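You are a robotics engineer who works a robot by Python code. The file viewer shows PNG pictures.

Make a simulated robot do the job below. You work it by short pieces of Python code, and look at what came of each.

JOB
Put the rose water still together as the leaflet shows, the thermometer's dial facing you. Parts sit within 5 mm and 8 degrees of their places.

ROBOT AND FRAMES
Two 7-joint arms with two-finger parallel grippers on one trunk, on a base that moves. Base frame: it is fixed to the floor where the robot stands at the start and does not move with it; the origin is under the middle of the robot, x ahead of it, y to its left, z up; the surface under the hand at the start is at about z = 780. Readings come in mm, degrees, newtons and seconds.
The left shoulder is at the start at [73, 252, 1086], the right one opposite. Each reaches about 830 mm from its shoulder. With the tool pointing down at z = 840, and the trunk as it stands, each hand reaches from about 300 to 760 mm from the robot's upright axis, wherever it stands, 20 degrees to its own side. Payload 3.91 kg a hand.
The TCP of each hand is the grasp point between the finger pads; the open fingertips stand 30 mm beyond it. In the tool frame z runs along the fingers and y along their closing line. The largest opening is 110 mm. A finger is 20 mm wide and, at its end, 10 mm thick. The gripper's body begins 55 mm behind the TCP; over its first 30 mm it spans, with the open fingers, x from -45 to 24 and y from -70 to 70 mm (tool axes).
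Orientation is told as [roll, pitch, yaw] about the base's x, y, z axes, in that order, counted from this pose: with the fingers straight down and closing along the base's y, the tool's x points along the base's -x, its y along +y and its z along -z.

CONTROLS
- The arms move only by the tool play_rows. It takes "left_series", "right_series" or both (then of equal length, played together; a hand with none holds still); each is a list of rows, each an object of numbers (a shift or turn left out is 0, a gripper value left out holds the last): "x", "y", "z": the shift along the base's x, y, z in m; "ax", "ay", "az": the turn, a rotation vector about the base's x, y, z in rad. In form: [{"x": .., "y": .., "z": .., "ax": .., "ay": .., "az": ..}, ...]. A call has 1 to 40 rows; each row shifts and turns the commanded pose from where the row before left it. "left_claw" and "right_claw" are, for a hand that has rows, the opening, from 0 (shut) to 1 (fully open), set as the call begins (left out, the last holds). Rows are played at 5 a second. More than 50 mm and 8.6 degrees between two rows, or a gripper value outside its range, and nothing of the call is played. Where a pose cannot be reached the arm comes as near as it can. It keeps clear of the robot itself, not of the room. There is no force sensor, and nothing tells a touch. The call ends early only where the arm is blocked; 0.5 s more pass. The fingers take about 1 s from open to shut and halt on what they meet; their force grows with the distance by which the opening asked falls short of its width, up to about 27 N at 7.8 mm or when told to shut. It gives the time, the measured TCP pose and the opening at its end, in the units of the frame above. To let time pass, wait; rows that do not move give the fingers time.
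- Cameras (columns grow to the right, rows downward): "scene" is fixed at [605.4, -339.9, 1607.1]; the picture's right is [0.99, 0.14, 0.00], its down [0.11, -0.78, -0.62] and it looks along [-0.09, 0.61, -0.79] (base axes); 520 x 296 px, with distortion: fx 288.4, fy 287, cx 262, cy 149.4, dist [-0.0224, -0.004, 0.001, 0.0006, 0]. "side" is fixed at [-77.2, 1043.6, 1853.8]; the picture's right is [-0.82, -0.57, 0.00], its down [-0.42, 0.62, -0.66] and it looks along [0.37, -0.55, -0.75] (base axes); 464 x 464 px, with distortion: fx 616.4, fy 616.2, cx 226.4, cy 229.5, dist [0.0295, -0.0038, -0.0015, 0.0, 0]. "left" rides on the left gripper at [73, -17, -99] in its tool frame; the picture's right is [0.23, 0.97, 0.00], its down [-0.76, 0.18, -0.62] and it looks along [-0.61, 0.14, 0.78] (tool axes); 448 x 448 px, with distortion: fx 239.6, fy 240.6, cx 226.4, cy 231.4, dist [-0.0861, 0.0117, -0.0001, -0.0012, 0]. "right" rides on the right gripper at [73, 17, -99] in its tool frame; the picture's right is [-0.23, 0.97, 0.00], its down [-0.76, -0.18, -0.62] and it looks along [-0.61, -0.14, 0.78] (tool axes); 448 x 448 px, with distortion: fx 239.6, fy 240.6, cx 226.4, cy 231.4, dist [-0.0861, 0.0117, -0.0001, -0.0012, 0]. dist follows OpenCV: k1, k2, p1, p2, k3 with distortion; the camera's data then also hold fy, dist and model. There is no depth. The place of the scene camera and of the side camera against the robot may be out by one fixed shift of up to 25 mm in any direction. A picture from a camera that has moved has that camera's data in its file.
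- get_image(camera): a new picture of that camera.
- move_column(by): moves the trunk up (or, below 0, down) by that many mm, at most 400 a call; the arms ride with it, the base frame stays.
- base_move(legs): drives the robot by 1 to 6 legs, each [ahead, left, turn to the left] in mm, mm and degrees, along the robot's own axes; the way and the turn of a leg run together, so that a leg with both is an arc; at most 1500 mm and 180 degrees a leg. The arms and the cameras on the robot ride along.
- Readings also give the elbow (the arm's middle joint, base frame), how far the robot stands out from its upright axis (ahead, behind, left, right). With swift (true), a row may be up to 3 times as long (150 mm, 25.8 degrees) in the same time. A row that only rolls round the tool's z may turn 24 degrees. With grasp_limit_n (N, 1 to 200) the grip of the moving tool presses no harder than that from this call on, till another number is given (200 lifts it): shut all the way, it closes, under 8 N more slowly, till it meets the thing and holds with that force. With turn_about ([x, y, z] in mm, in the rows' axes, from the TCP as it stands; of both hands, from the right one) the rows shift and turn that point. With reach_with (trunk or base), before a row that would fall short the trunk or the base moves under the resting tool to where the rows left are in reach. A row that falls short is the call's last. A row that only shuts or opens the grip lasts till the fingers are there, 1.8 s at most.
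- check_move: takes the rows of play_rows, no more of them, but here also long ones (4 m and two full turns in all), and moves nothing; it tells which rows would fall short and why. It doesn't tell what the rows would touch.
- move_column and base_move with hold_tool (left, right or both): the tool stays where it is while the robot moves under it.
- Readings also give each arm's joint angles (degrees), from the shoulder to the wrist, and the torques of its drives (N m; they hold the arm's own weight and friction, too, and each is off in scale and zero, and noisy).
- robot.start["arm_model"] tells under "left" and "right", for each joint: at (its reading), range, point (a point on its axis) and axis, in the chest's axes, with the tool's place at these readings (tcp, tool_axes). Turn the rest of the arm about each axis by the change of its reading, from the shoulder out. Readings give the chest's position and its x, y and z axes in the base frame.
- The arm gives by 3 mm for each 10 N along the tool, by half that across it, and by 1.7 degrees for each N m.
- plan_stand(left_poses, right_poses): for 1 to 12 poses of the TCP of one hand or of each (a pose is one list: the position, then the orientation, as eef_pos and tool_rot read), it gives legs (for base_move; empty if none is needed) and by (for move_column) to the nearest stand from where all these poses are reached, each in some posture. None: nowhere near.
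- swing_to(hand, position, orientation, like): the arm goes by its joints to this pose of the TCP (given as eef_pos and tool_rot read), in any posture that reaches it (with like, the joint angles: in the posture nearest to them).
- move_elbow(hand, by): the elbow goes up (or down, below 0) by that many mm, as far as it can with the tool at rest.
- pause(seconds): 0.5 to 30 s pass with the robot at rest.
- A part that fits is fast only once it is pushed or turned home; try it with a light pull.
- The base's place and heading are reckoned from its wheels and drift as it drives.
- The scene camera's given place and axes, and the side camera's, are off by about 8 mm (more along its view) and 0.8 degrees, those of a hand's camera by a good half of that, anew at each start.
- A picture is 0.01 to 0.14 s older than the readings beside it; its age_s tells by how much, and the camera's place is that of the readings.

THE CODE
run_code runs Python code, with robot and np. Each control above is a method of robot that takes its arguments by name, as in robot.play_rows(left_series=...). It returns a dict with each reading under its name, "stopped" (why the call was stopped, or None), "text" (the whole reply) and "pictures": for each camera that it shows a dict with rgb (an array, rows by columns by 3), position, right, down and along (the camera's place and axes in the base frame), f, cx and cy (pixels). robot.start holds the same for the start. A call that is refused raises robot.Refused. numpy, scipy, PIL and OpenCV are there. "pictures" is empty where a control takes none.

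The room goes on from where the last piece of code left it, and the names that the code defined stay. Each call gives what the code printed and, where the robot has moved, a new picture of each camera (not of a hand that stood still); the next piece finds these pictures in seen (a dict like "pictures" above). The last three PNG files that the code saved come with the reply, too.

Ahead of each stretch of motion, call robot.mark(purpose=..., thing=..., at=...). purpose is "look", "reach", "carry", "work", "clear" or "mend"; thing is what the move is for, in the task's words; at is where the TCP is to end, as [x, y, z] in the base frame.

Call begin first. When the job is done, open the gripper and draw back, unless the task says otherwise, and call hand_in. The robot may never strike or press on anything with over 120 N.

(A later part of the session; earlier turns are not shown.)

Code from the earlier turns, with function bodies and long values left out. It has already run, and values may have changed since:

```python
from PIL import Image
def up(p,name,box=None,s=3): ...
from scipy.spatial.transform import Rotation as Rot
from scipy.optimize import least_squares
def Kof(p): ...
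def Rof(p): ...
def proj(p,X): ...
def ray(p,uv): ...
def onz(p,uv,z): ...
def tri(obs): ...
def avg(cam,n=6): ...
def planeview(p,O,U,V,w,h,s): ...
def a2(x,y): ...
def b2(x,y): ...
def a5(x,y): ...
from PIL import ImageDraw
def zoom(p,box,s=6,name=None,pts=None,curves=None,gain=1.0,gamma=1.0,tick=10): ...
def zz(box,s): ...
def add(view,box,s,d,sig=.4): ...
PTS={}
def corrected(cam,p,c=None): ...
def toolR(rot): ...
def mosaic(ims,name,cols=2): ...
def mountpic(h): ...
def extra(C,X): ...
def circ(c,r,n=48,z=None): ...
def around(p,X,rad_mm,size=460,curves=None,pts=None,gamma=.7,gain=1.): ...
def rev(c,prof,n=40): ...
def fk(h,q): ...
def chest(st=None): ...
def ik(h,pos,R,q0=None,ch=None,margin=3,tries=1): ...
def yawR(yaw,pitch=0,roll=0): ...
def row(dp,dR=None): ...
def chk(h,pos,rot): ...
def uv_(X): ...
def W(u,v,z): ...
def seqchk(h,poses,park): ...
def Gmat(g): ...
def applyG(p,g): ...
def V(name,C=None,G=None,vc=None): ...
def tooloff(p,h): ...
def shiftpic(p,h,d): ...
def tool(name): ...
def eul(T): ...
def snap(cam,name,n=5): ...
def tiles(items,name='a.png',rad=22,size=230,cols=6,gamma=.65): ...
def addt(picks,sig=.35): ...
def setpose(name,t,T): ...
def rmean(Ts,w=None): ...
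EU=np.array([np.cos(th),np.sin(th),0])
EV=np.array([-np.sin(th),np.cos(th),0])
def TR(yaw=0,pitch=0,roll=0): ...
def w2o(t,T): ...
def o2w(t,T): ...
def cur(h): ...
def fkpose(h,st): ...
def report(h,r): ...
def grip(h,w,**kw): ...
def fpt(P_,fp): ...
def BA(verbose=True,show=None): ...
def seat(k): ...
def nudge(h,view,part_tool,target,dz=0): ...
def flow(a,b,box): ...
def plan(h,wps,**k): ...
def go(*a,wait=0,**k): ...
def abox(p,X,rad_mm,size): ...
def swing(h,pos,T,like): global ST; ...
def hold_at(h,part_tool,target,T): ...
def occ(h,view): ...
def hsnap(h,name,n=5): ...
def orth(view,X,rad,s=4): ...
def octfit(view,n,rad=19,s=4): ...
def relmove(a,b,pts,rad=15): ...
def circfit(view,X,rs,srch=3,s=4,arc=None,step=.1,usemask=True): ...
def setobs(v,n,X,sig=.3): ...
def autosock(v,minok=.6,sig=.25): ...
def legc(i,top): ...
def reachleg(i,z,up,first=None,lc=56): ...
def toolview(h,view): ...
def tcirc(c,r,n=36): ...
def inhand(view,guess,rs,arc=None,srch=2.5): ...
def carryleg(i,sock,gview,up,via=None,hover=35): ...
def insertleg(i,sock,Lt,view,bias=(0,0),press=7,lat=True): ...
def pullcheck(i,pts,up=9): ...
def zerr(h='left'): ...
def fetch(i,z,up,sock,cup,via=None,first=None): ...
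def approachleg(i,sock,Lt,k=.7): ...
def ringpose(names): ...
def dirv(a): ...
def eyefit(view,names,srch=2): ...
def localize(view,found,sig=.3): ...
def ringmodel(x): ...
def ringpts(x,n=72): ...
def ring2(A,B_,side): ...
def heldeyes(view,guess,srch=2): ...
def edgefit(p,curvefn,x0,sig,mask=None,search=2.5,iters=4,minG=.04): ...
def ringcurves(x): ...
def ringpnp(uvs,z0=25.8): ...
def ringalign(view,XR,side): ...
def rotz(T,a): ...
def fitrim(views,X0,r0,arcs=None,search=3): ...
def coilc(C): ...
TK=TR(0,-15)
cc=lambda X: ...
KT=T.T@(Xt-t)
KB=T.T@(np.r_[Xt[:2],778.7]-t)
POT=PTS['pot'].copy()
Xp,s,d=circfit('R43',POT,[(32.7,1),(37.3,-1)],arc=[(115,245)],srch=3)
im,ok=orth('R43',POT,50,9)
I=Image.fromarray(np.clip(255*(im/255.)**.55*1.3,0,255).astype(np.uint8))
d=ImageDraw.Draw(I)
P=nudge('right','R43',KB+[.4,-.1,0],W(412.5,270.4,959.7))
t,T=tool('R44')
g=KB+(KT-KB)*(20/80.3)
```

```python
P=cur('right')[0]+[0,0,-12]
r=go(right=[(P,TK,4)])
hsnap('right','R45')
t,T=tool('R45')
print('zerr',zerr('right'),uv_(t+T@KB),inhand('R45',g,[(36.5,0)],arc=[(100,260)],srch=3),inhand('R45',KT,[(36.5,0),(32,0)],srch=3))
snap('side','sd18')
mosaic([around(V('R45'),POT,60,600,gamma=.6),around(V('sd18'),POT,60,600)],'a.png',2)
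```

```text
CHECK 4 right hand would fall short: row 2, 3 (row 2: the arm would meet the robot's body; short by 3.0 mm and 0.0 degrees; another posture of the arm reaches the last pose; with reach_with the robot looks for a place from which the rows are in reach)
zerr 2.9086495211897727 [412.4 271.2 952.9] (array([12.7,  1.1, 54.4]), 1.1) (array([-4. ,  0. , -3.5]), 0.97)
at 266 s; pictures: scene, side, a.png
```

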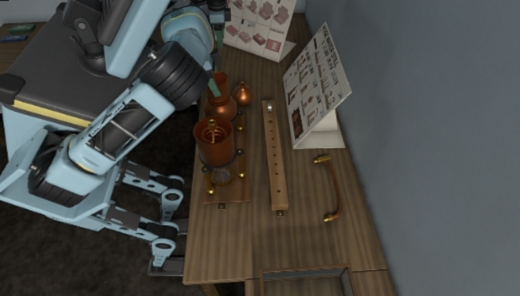

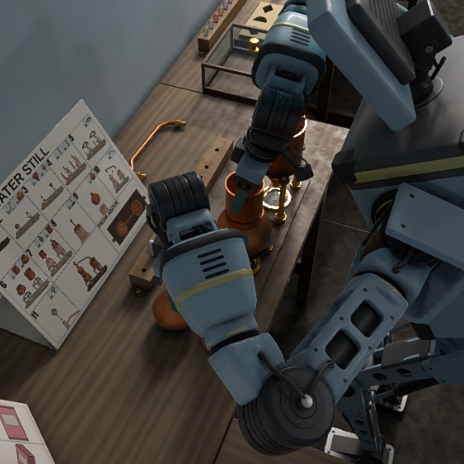

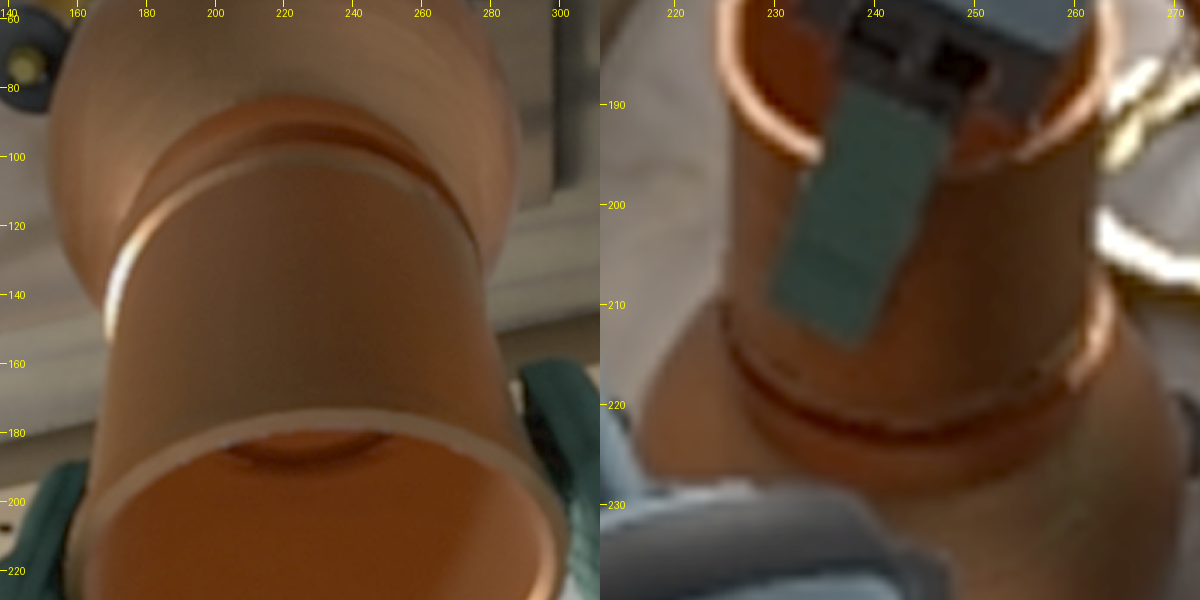

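```python
p0,T0=cur('right')
ax=p0+T0@KT
def about(yaw,dz):
    Rz=rotz(yaw);return ax+Rz@(p0-ax)+[0,0,dz],Rz@T0
print(rotz(10))
for yaw in (8,15,25):
    a,b=about(yaw*.7,-4);c,d=about(yaw,-19)
    go(right=[(a,b,6,2),(c,d,4)],dry=True)
```

```text
Traceback (most recent call last):
  File "code127", line 5, in <module>
    print(rotz(10))
          ~~~~^^^^
TypeError: rotz() missing 1 required positional argument: 'a'
at 266 s; pictures: none, as the robot has not moved
```

```python
RZ=lambda a:Rot.from_euler('z',a,degrees=True).as_matrix()
def about(yaw,dz):
    Rz=RZ(yaw);return ax+Rz@(p0-ax)+[0,0,dz],Rz@T0
for yaw in (8,15,25):
    a,b=about(yaw*.7,-4);c,d=about(yaw,-19)
    go(right=[(a,b,6,2),(c,d,4)],dry=True)
```

```text
CHECK 10 every row is in reach
CHECK 18 every row is in reach
CHECK 30 every row is in reach
at 266 s; pictures: scene, side
```

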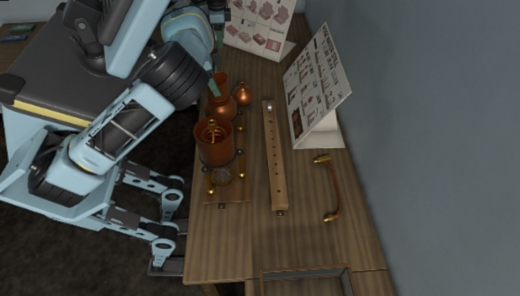

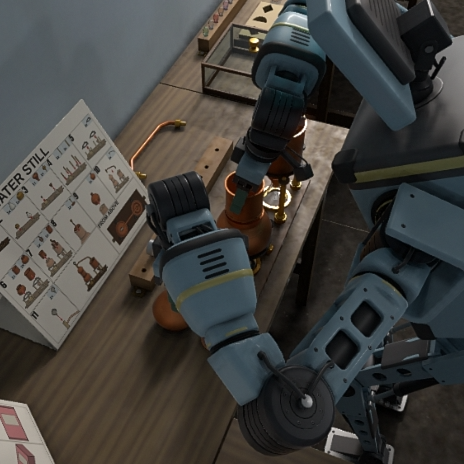

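```python
a,b=about(7,-3);c,d=about(10,-11)
r=go(right=[(a,b,18,2),(c,d,9)])
hsnap('right','R45')
t,T=tool('R45')
print('zerr',zerr('right'),uv_(t+T@KB),inhand('R45',g,[(36.5,0)],arc=[(100,260)],srch=3),inhand('R45',KT,[(36.5,0),(32,0)],srch=3))
snap('side','sd18')
mosaic([around(V('R45'),POT,60,600,gamma=.6),around(V('sd18'),POT,60,600)],'a.png',2)
```

```text
right cmd [ 409.4  269.3 1014.9] | eef [0.6, 1.7, 8.7] [-0.21, 0.06, -0.39] cam [0.9, 1.3, 9.7] [-0.23, -0.09, -0.42] fk [0.7, 0.3, 9.6] [-0.11, -0.09, -0.34] | grip 72.7 q [151.0, -9.0, -94.0, 96.0, -76.0, 80.0, -86.0] tq [10.49, 3.28, 3.57, -1.42, 0.09, -0.3, -0.12] chest [66.3, 147.7, 1098.3]
rows 6 t 267.8
zerr 9.203467076647598 [412.9 271.3 948.2] (array([12.3,  0.6, 54.5]), 1.16) (array([-4.1, -0.2, -3.5]), 0.94)
at 268 s; pictures: scene, right, side, a.png
```

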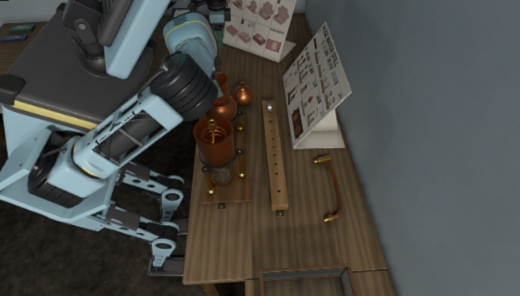

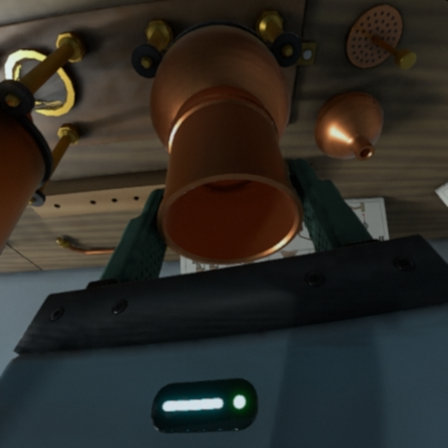

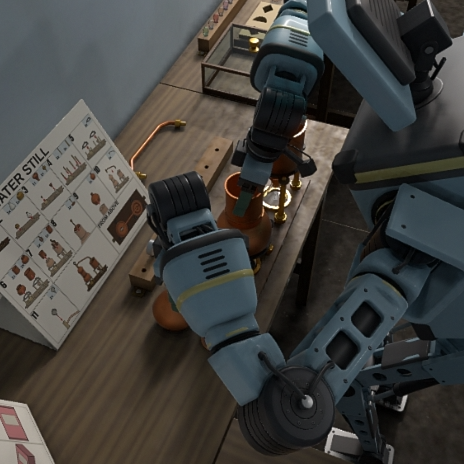

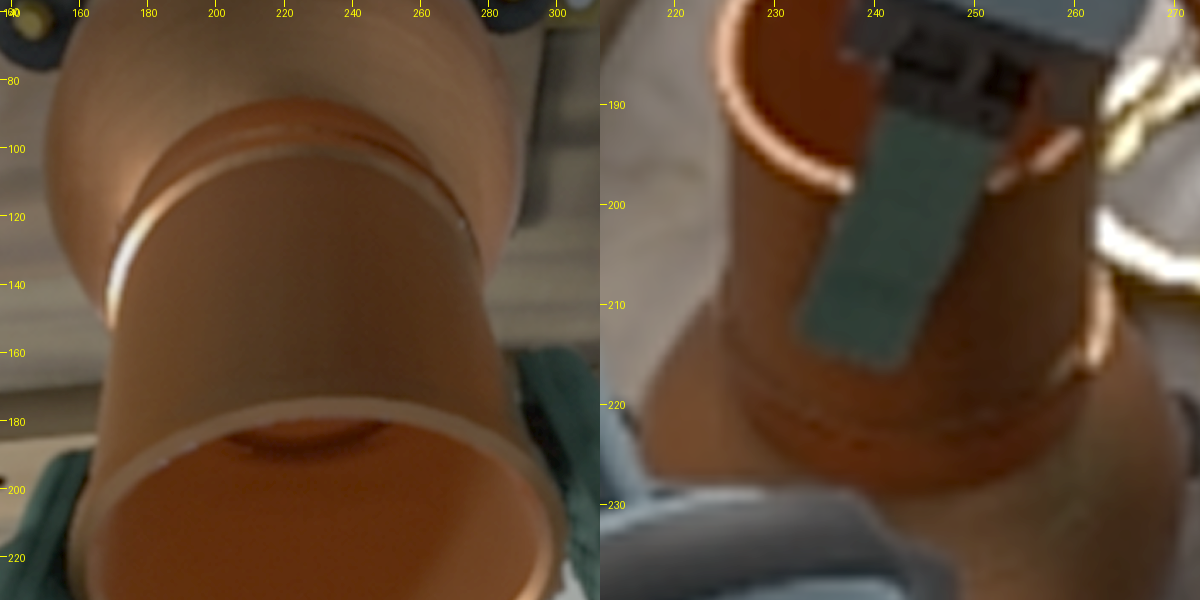

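```python
snap('scene','sc18')
SK=PTS['sieveK'];HT=PTS['headT'];print(uv_(SK),uv_(HT))
cs=[circ(SK,8),circ(np.r_[SK[:2],781.5],28)]
ch=[circ(HT,11),circ(HT,6),circ(np.r_[HT[:2],812],42),circ(np.r_[HT[:2],778.7],30)]
mosaic([around(V(v),SK-[0,0,35],60,400,curves=cs) for v in ['L26','R45','sd0','sc0']]+[around(V(v),HT-[0,0,45],70,400,curves=ch) for v in ['L26','R45','sd0','sc0']],'a.png',4)
Pm=W(760,0,787)
mosaic([around(V(v),Pm,140,520) for v in ['sc18','sd18','R32','R35','R42','R40']],'b.png',3)
```

```text
[396.5 456.3 856.4] [491.3 442.1 873.2]
at 268 s; pictures: a.png, b.png
```

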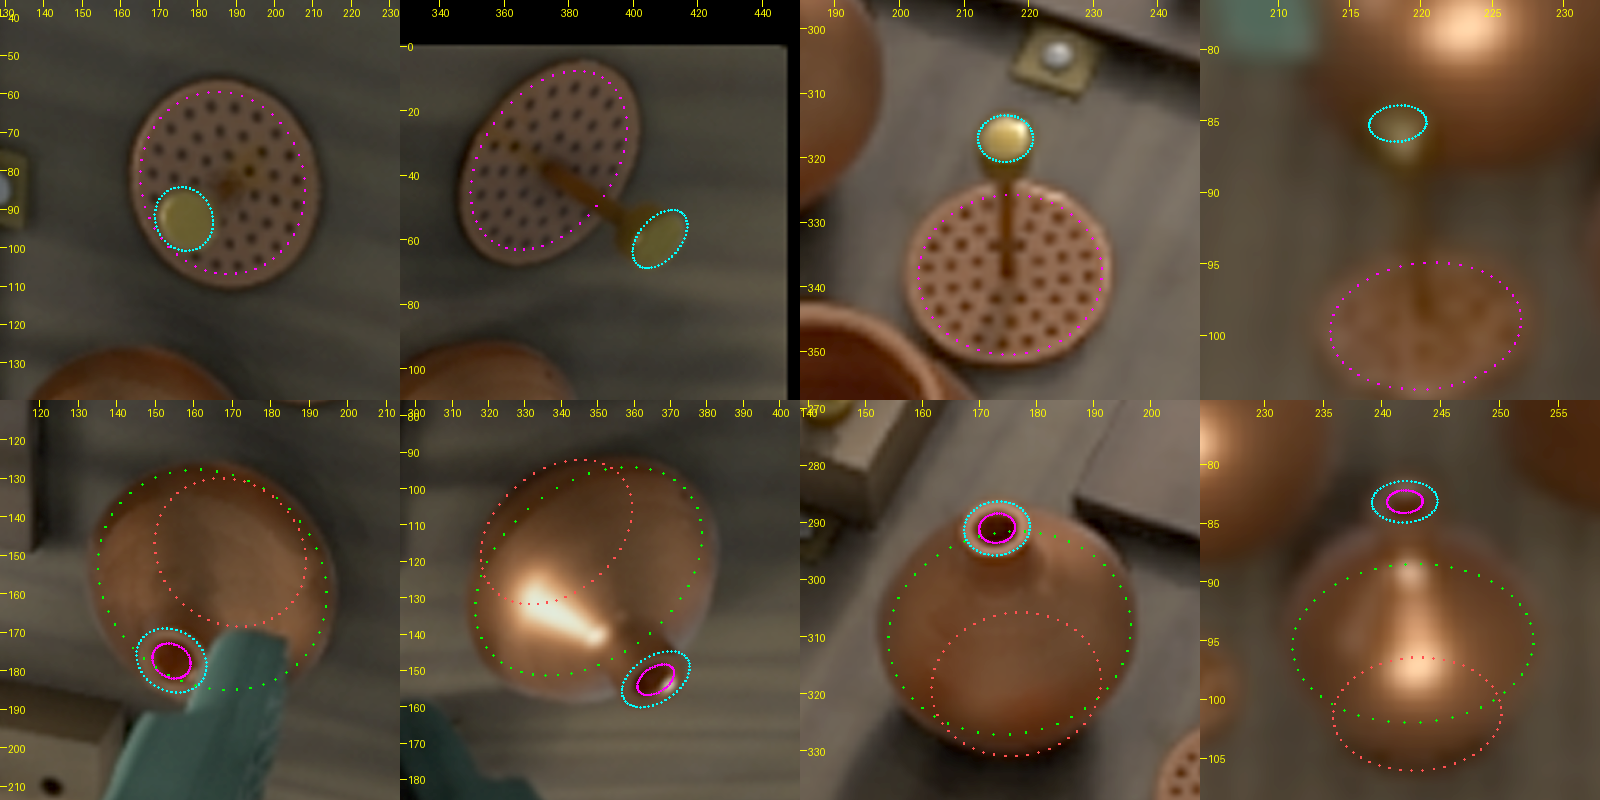

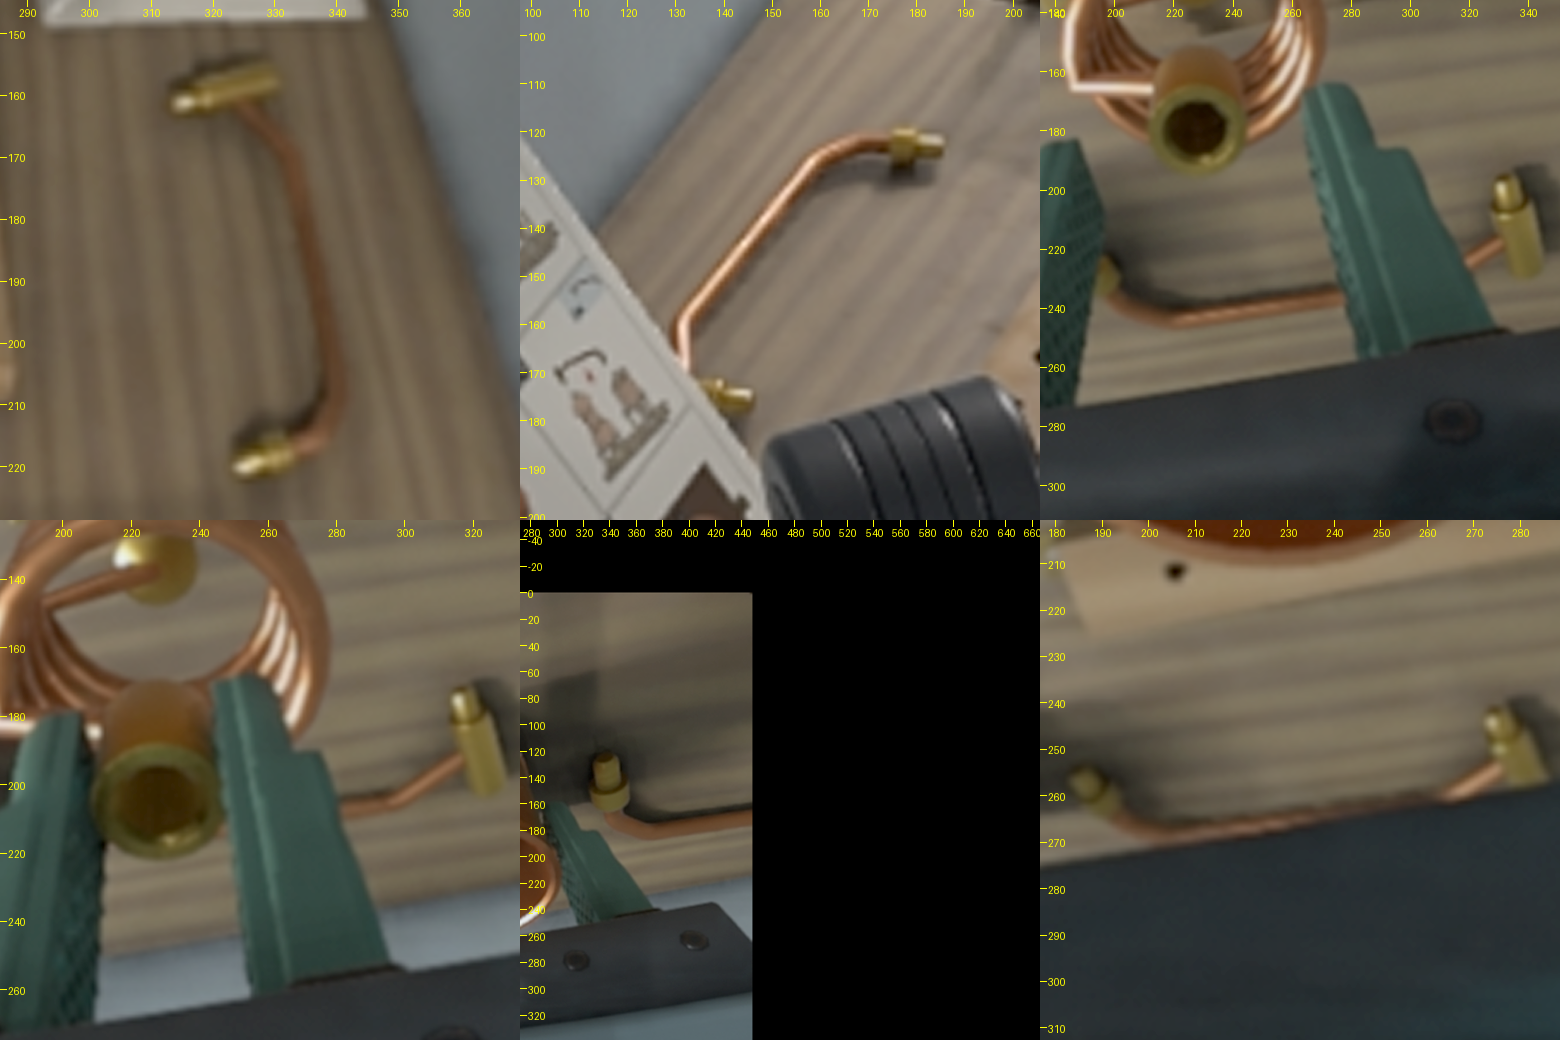

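```python
def bx(v,x,y,k): return abox(V(v),Pm,140,520)(x-520*(k%3),y-520*(k//3))
def T3(l):
    ps=[V(v) for v,_ in l];uvs=[np.array(q) for _,q in l]
    f=lambda X:np.concatenate([proj(p,X)[0]-q for p,q in zip(ps,uvs)])
    s=least_squares(f,Pm);print(uv_(s.x),s.fun.round(1));return s.x
tipT=T3([('sc18',bx('sc18',170,105,0)),('sd18',bx('sd18',750,399,1)),('R32',bx('R32',1506,181,2)),('R35',bx('R35',461,692,3))])
topT=T3([('sc18',bx('sc18',276,76,0)),('R32',bx('R32',1526,271,2)),('R35',bx('R35',487,790,3))])
tipN=T3([('sc18',bx('sc18',236,469,0)),('sd18',bx('sd18',941,147,1)),('R42',(335,124.5)),('R40',bx('R40',1086,775,5))])
b1=T3([('sc18',bx('sc18',287,152,0)),('sd18',bx('sd18',683,326,1)),('R35',bx('R35',393,801,3))])
b2=T3([('sc18',bx('sc18',336,390,0)),('sd18',bx('sd18',817,160,1)),('R32',bx('R32',1182,322,2))])
print(np.linalg.norm(tipT-tipN))
for v,q in [('sc18',(347,150)),('sc18',(367,215)),('sd18',(140,105)),('sd18',(190,48)),('R42',(400,232)),('R42',(125,268)),('R35',(250,245))]:
    print(v,uv_(onz(V(v),np.array([q],float),778.7).reshape(-1)))
for h in ['right']:
    m=robot.start['arm_model'][h];print(m)
```

```text
[728.  104.4 792.1] [ 0.4 -0.4  0.2  0.1  0.1 -0.4 -0.2  0.4]
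[789.1 117.9 791.9] [-0.2  0.4  0.3 -0.1 -0.2  0.2]
[ 721.7 -113.8  788.2] [ 0.2 -0.2 -0.3  0.6  0.2  0.1 -1.2 -0.5]
[785.2  67.7 791.1] [-0.  -0.   0.2  0.1  0.   0.2]
[778.9 -73.4 793.3] [ 0.  -1.3 -0.8  0.5 -1.1 -0.2]
218.23831397410567
sc18 [862.8 156.6 778.7]
sc18 [ 860.9 -101.2  778.7]
sd18 [ 874.9 -152.8  778.7]
sd18 [ 858.8 -457.8  778.7]
R42 [894.2  -6.2 778.7]
R42 [ 870.4 -359.2  778.7]
R35 [874.5 -34.7 778.7]
{'at': [139.51, 6.13, -67.76, 98.06, -66.78, 109.96, -80.21], 'range': [[-66.0, 170.0], [-23.0, 147.0], [-147.0, 147.0], [2.0, 144.0], [-164.0, 164.0], [-115.0, 115.0], [-172.0, 172.0]], 'point': [[20.0, -182.0, 0.0], [20.0, -252.0, 0.0], [84.5, -262.7, 75.5], [228.2, -259.9, 261.3], [215.7, -168.2, 305.9], [150.6, 25.3, 350.1], [178.7, 25.3, 302.9]], 'axis': [[0.0, -1.0, 0.0], [0.7605, 0.0, -0.6494], [0.6457, -0.1068, 0.7561], [-0.7301, -0.3763, 0.5703], [-0.3119, 0.9262, 0.2118], [-0.8465, -0.1697, -0.5045], [0.5119, 0.0002, -0.859]], 'slides': [False, False, False, False, False, False, False], 'tcp': [247.8, 25.3, 186.9], 'tool_axes': [[-0.859, 0.0003, -0.5119], [0.0001, 1.0, 0.0004], [0.5119, 0.0002, -0.859]]}
at 268 s; pictures: none, as the robot has not moved
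```

```python
RV=lambda a:Rot.from_rotvec(EV*np.radians(a)).as_matrix()
RU=lambda a:Rot.from_rotvec(EU*np.radians(a)).as_matrix()
p0,T0=cur('right')
tube=W(783,25,787)
for pit in (0,-6,-12):
    TP=RV(pit)@TR(-92.6);GP=tube-TP[:,2]*24
    print(pit,end=' ');go(right=[(p0+[0,0,8],T0,8,0),(p0+[0,0,8]-T0[:,2]*60,T0,30,20),(W(560,150,1100),TR(-20,-10),48,60),(GP-TP[:,2]*80,TP,48,30),(GP,TP,20)],dry=True)
def pose(p,T):
    a,b=w2o(p,T);return a.tolist()+eul(b).tolist()
Rp=RU(12.5)@RV(-90)@RZ(-12.5) if False else RV(-90)@RZ(-12.5)
for pit in (0,-6):
    TP=RV(pit)@TR(-92.6);TF=Rp@TP;print(uv_(TF[:,0]*100),uv_(TF[:,1]*100),uv_(TF[:,2]*100))
    ps=[pose(W(412,190,z)-TF[:,2]*24,TF) for z in (1125,1185)]
    print(robot.plan_stand(right_poses=ps))
```

```text
0 CHECK 23 right hand would fall short: row 16, 17, 18, 19 (row 16: the arm is stretched; short by 15.0 mm and 3.0 degrees; no clear posture reaches the last pose from here; it does with the base 100.0 mm ahead and 0.0 to the left; with reach_with the robot looks for a place from which the rows are in reach)
-6 CHECK 23 right hand would fall short: row 18, 19, 20, 21, 23 (row 18: the arm is stretched; short by 18.0 mm and 4.0 degrees; the last pose is in reach with the trunk moved by -150.0 mm; with reach_with the robot looks for a place from which the rows are in reach)
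-12 CHECK 23 right hand would fall short: row 22 (row 22: the arm is stretched; short by 10.0 mm and 0.0 degrees; the last pose is in reach with the trunk moved by -50.0 mm; with reach_with the robot looks for a place from which the rows are in reach)
[ 0.  96.5 26.1] [  0.  -26.1  96.5] [100.   0.  -0.]
{'stopped': None, 'text': 'legs: [[-150.0, 0.0, 0.0]]\nby: 0.0', 'legs': [[-150.0, 0.0, 0.0]], 'by': 0.0, 'pictures': {}}
[-0.5 96.6 26. ] [-10.4 -25.9  96. ] [99.5 -2.3 10.2]
{'stopped': None, 'text': 'legs: [[-150.0, 0.0, 0.0]]\nby: 0.0', 'legs': [[-150.0, 0.0, 0.0]], 'by': 0.0, 'pictures': {}}
at 268 s; pictures: scene, side
```

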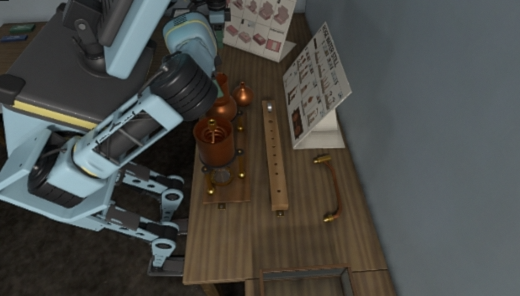

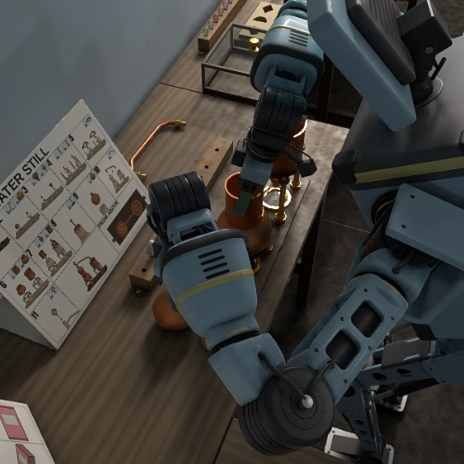

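```python
zoom(V('sc12'),(0,0,240,296),4,name='a.png',gamma=.8,tick=20)
zoom(V('sd12'),(260,0,464,464),2.6,name='b.png',gamma=.8,tick=20)
Pm0=Pm;Pm=W(250,100,1200)
T3([('sc12',(130,128)),('sd12',(337,160))])
T3([('sc12',(122,75)),('sd12',(312,20))])
T3([('sc12',(152,45)),('sd12',(340,172))])
Pm=Pm0
```

```text
[ 242.3  105.2 1006. ] [23.9 -3.5 17.4 -0.6]
[ 323.3   24.1 1245.8] [31.9 -5.2 29.5 -0.1]
[ 240.5  293.8 1140.3] [-0.6  0.1 -0.3  0. ]
at 268 s; pictures: a.png, b.png
```

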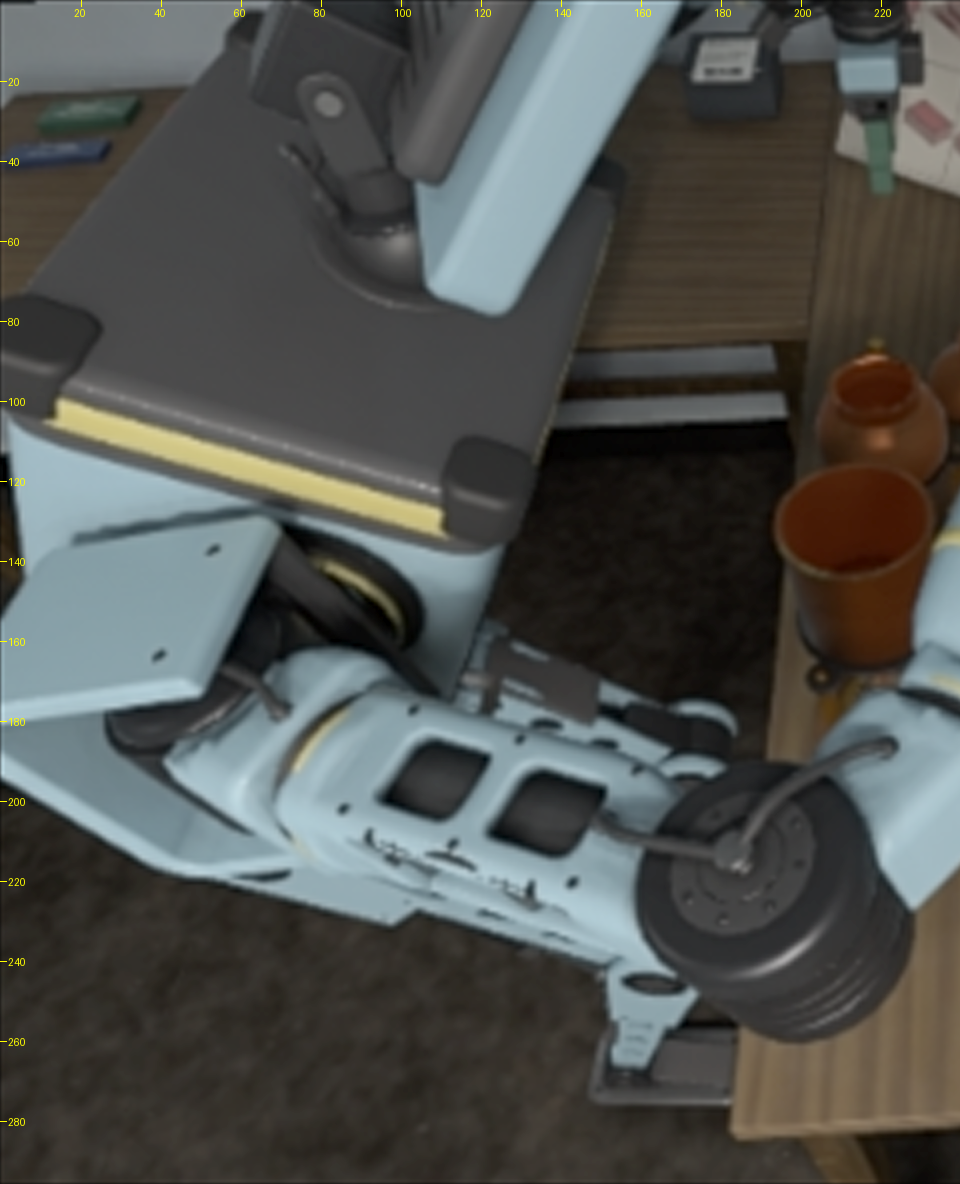

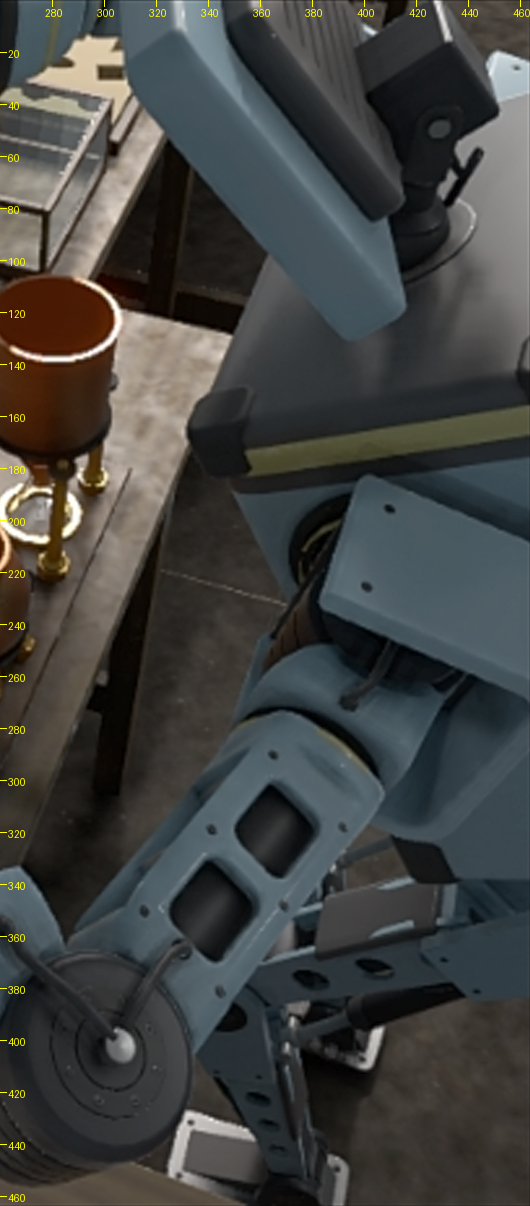

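```python
p0,T0=cur('right')
robot.mark(purpose='clear',thing='column',at=w2o(p0+[0,0,8]-T0[:,2]*50,T0)[0].tolist())
r=go(right=[(p0+[0,0,7.5],T0,6)])
print(zerr('right'))
p1=cur('right')[0]
r=go(right=[(p1+[0,0,52],T0,25)],rc=98,wait=2)
hsnap('right','R46');snap('side','sd19')
CT=W(412.8,271,1028.3)
print(circfit('R46',CT,[(36.5,0),(32,0)],srch=3))
mosaic([around(V('R46'),CT,70,600,curves=[circ(CT,36.5),circ(CT,32)]),around(V('sd19'),CT-[0,0,40],80,600,curves=[circ(CT,36.5),circ(CT,32)])],'a.png',2)
TPw=RV(-8)@TR(-92.6)
GS=hold_at('left',[0,0,14],SK,TR(0))
RW=[(W(520,215,1105),TR(0,-12),40,50),(W(640,60,1030),RV(-10)@TR(-70),48,50),(W(690,25,960),TPw,45)]
LW=[(GS+[0,0,75],TR(0),45,35),(GS,TR(0),18)]
go(right=RW,left=LW,dry=True)
```

```text
right cmd [ 409.4  269.3 1022.4] | eef [1.0, 2.3, 4.0] [-0.21, 0.06, 0.01] cam [1.9, 1.1, 3.9] [-0.17, -0.15, 0.03] fk [1.5, 2.0, 3.9] [-0.2, -0.08, -0.0] | grip 72.7 q [151.0, -9.0, -94.0, 96.0, -76.0, 80.0, -87.0] tq [15.42, 5.74, 7.31, -4.42, -0.25, 0.04, -0.01] chest [66.8, 150.0, 1098.6]
rows 2 t 268.5
3.955930873019838
right cmd [ 409.4  269.3 1074.4] | eef [1.2, 1.1, 3.7] [-0.11, 0.08, 0.04] cam [0.6, 2.0, 3.3] [-0.05, -0.05, 0.1] fk [0.7, 1.4, 2.6] [-0.14, 0.02, 0.03] | grip 97.9 q [154.0, -9.0, -88.0, 91.0, -72.0, 86.0, -90.0] tq [14.76, 5.83, 6.53, -3.95, -0.36, -0.05, 0.01] chest [66.1, 149.3, 1097.2]
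rows 6 t 270.4
(array([ 344.1,  355.8, 1028.3]), 0.92, [1.1, 0.5])
CHECK 18 every row is in reach
at 270 s; pictures: scene, right, side, a.png
```

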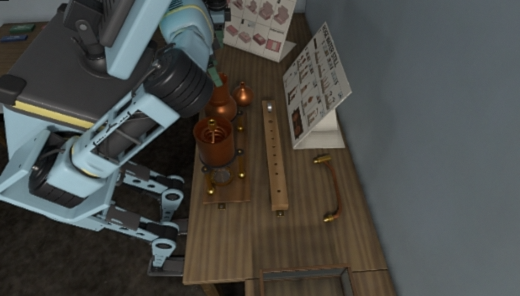

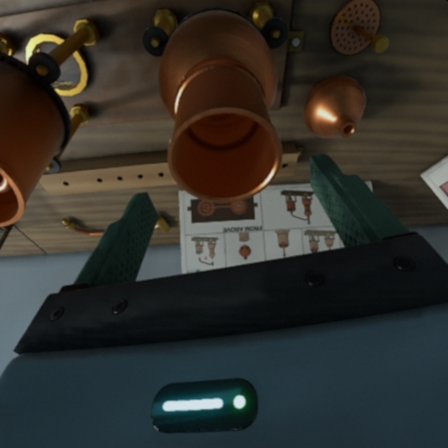

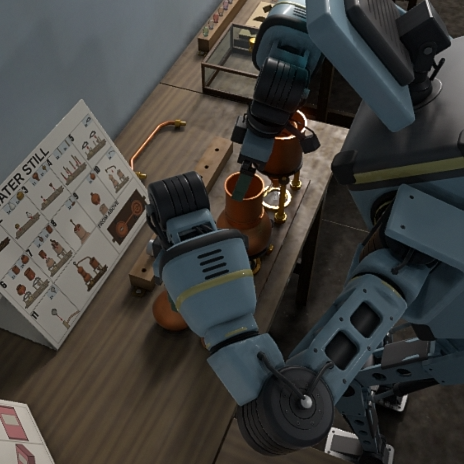

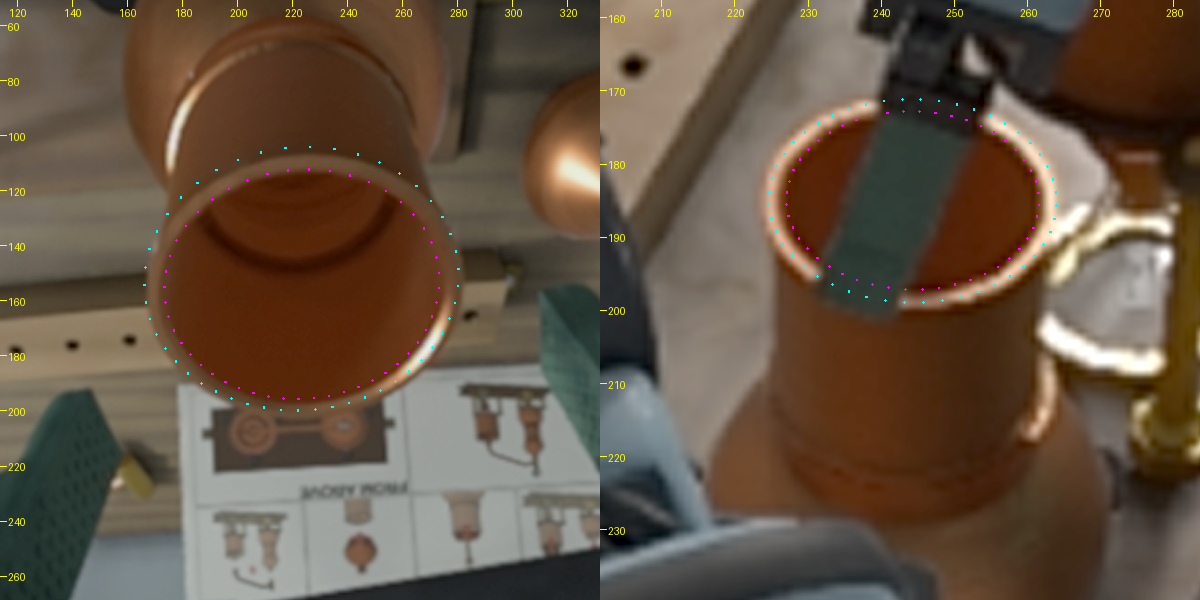

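```python
robot.mark(purpose='reach',thing='sieve',at=w2o(GS,TR(0))[0].tolist())
r=go(right=RW,left=LW,lc=34,rc=30)
hsnap('left','L27');hsnap('right','R47');snap('side','sd20');snap('scene','sc20')
t,T=tool('L27');Xs,s,d=circfit('L27',SK,[(7.5,0)],srch=4);print(uv_(t),uv_(Xs),s,d,T.T@(Xs-t))
Xd,s,d=circfit('L27',np.r_[SK[:2],782],[(31,0)],srch=4);print(uv_(Xd),s,d)
CT2,rc_=fitrim(['sd20','sc20','R46'],CT,[36.5,32],search=1.5)
mosaic([around(V('L27'),SK,45,700,curves=[circ(Xs,7.5),circ(Xd,31)]),around(V('sd20'),CT-[0,0,40],80,700,curves=[circ(CT2,36.5),circ(CT2,32)])],'a.png',2)
zoom(V('R47'),(0,0,448,448),2.2,name='b.png',gamma=.7,tick=50)
```

```text
left cmd [397.  456.  870.9] | eef [-1.4, 0.3, 0.7] [0.1, 0.0, -0.23] cam [-1.4, -1.1, -0.9] [-0.04, 0.06, -0.26] fk [-1.4, -0.7, 1.0] [-0.07, 0.05, -0.23] | grip 34.3 q [116.0, 79.0, -91.0, 137.0, 85.0, -87.0, 58.0] tq [7.27, 1.79, 6.85, -0.46, 0.06, 0.07, 0.01] chest [65.3, 149.0, 1099.3]
right cmd [690.  25. 960.] | eef [1.0, 1.6, 0.7] [-0.07, -0.11, -0.06] cam [1.1, 1.4, 2.2] [-0.15, -0.06, 0.1] fk [0.2, 1.3, 1.8] [-0.03, -0.06, -0.07] | grip 29.4 q [136.0, 14.0, -108.0, 64.0, -76.0, 79.0, -40.0] tq [22.14, 0.47, 6.77, -2.91, -0.06, -0.21, -0.02] chest [65.3, 149.0, 1099.3]
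rows 18 t 274.3
[395.5 455.6 870.8] [396.  456.1 856.4] 1.08 [-0.5, -0.2] [-0.4  0.5 14.4]
[395.7 457.3 782. ] 0.86 [-0.8, 1.0]
rim [ 413.8  271.2 1028.1] [36.7 32.7] n 188 med 0.31
at 274 s; pictures: scene, right, left, side, a.png, b.png
```

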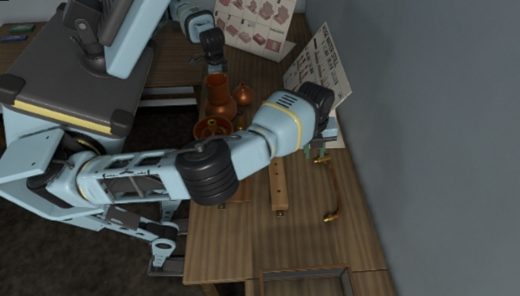

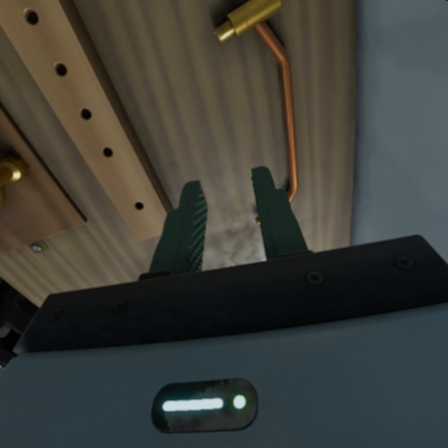

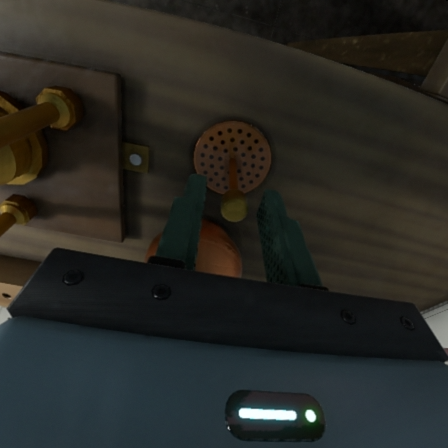

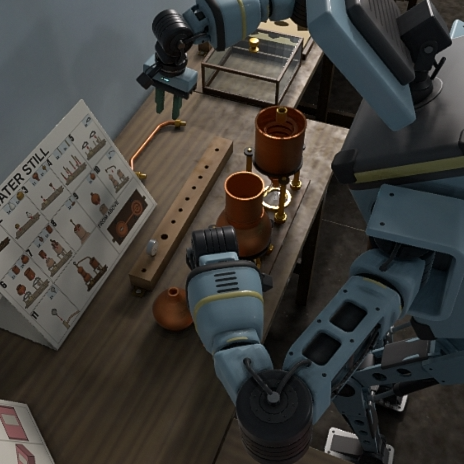

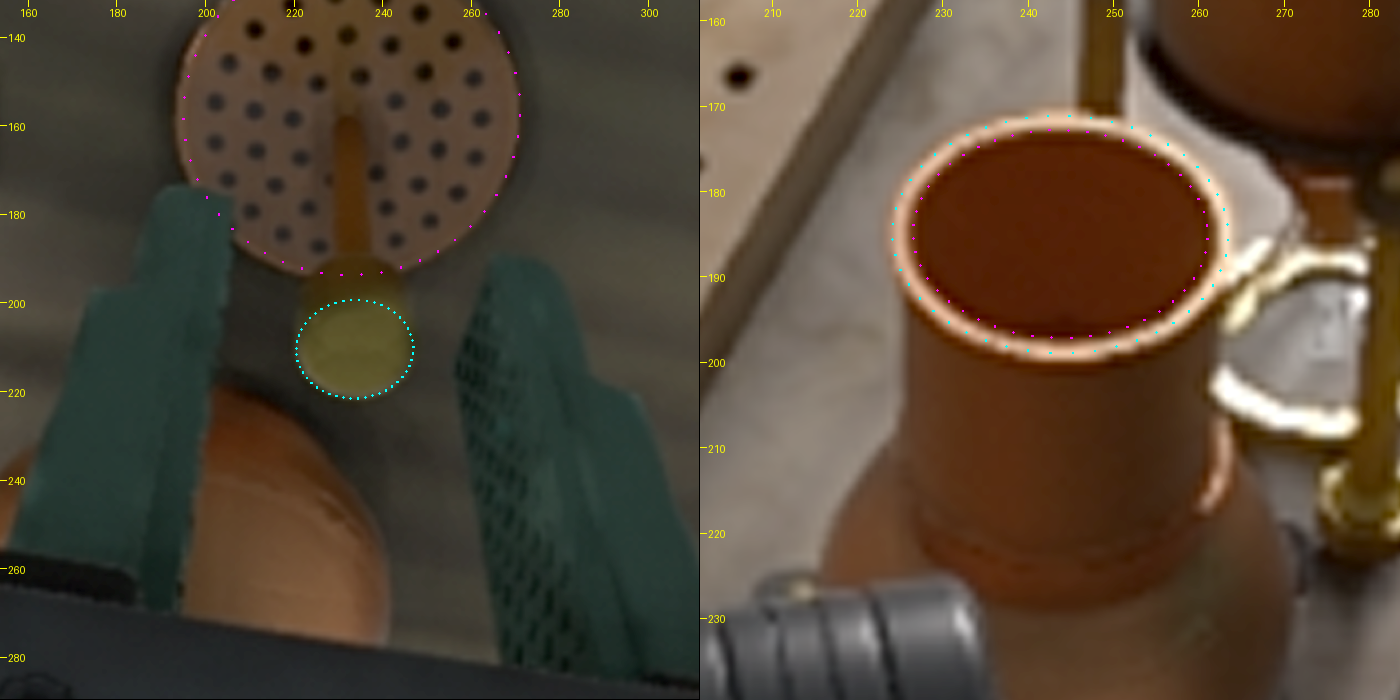

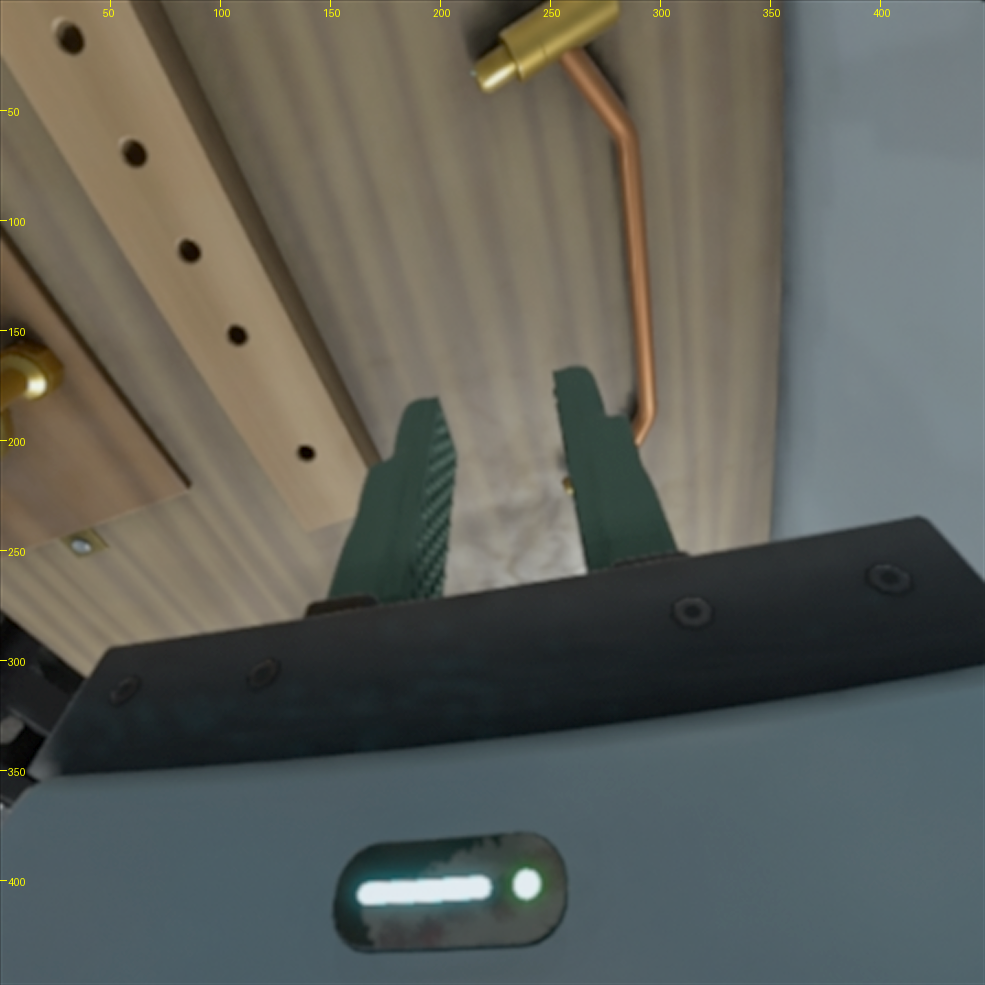

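```python
grip('left',0)
hsnap('left','L28')
t,T=tool('L28')
SD,s=inhand('L28',T.T@(np.r_[SK[:2],782]-t),[(31.7,0)],srch=3);SKn,s2=inhand('L28',T.T@(SK-t),[(7.2,0)],srch=3);print(SD,s,SKn,s2)
PTS['column']=CT=W(413.6,271.2,1028.2)
H=hold_at('left',SD,CT+[0,0,16],TR(0));print(uv_(H))
p0=cur('left')[0]
robot.mark(purpose='carry',thing='sieve',at=w2o(H-[0,0,80],TR(0))[0].tolist())
r=go(left=[(p0+[0,0,80],TR(0),35,60),(W(408,395,1150),TR(0),48,55),(H+[0,0,14],TR(0),40,12),(H,TR(0),12)])
if r:
    hsnap('left','L29');snap('side','sd21');snap('scene','sc21')
    t,T=tool('L29');print(inhand('L29',SD,[(31.7,0)],srch=3),inhand('L29',SKn,[(7.2,0)],srch=3),flow('L28','L29',(205,125,262,172)))
    Xc,s,d=circfit('L29',CT,[(36.6,0),(32.6,0)],arc=[(110,250)],srch=3);print(uv_(Xc),s,d,uv_(t+T@SD))
    mosaic([around(V('L29'),CT,55,800,curves=[circ(Xc,36.6),circ(Xc,32.6),circ(t+T@SD,31.7)],gamma=.6),around(V('sd21'),CT,70,600,curves=[circ(CT,36.6),circ(t+T@SD,31.7)])],'a.png',2)
```

```text
left cmd [397.  456.  870.9] | eef [-1.4, 0.3, 0.7] [0.0, 0.0, -0.13] cam [-1.4, -1.1, -0.9] [-0.06, 0.05, -0.26] fk [-1.5, -0.6, 1.0] [-0.07, 0.04, -0.23] | grip 14.4 q [116.0, 79.0, -91.0, 137.0, 85.0, -87.0, 58.0] tq [7.14, 1.98, 6.22, -0.13, -0.02, 0.08, -0.02] chest [65.2, 149.1, 1099.3]
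rows 1 t 275.1
[-0.9  0.6 88.8] 1.17 [-0.8  0.2 14.4] 0.87
[ 413.2  270.3 1133.5]
left cmd [ 413.2  270.3 1133.5] | eef [-0.7, 1.3, -0.7] [0.0, 0.0, -0.13] cam [-1.0, -0.4, -1.6] [0.0, -0.06, -0.14] fk [-0.8, 0.0, 0.1] [0.0, 0.02, -0.12] | grip 14.4 q [147.0, 37.0, -76.0, 115.0, 123.0, -106.0, 86.0] tq [10.94, 0.01, 6.81, -5.6, 0.06, 0.07, -0.05] chest [65.2, 149.1, 1099.2]
rows 13 t 278.2
(array([-0.5,  0.1, 88.8]), 1.11) (array([ 0.2, -0.5, 14.4]), 1.07) [-0.14, 0.19, 0.84]
[ 416.6  272.3 1028.2] 0.95 [3.0, 1.1] [ 413.3  271.3 1043.5]
at 278 s; pictures: scene, left, side, a.png
```

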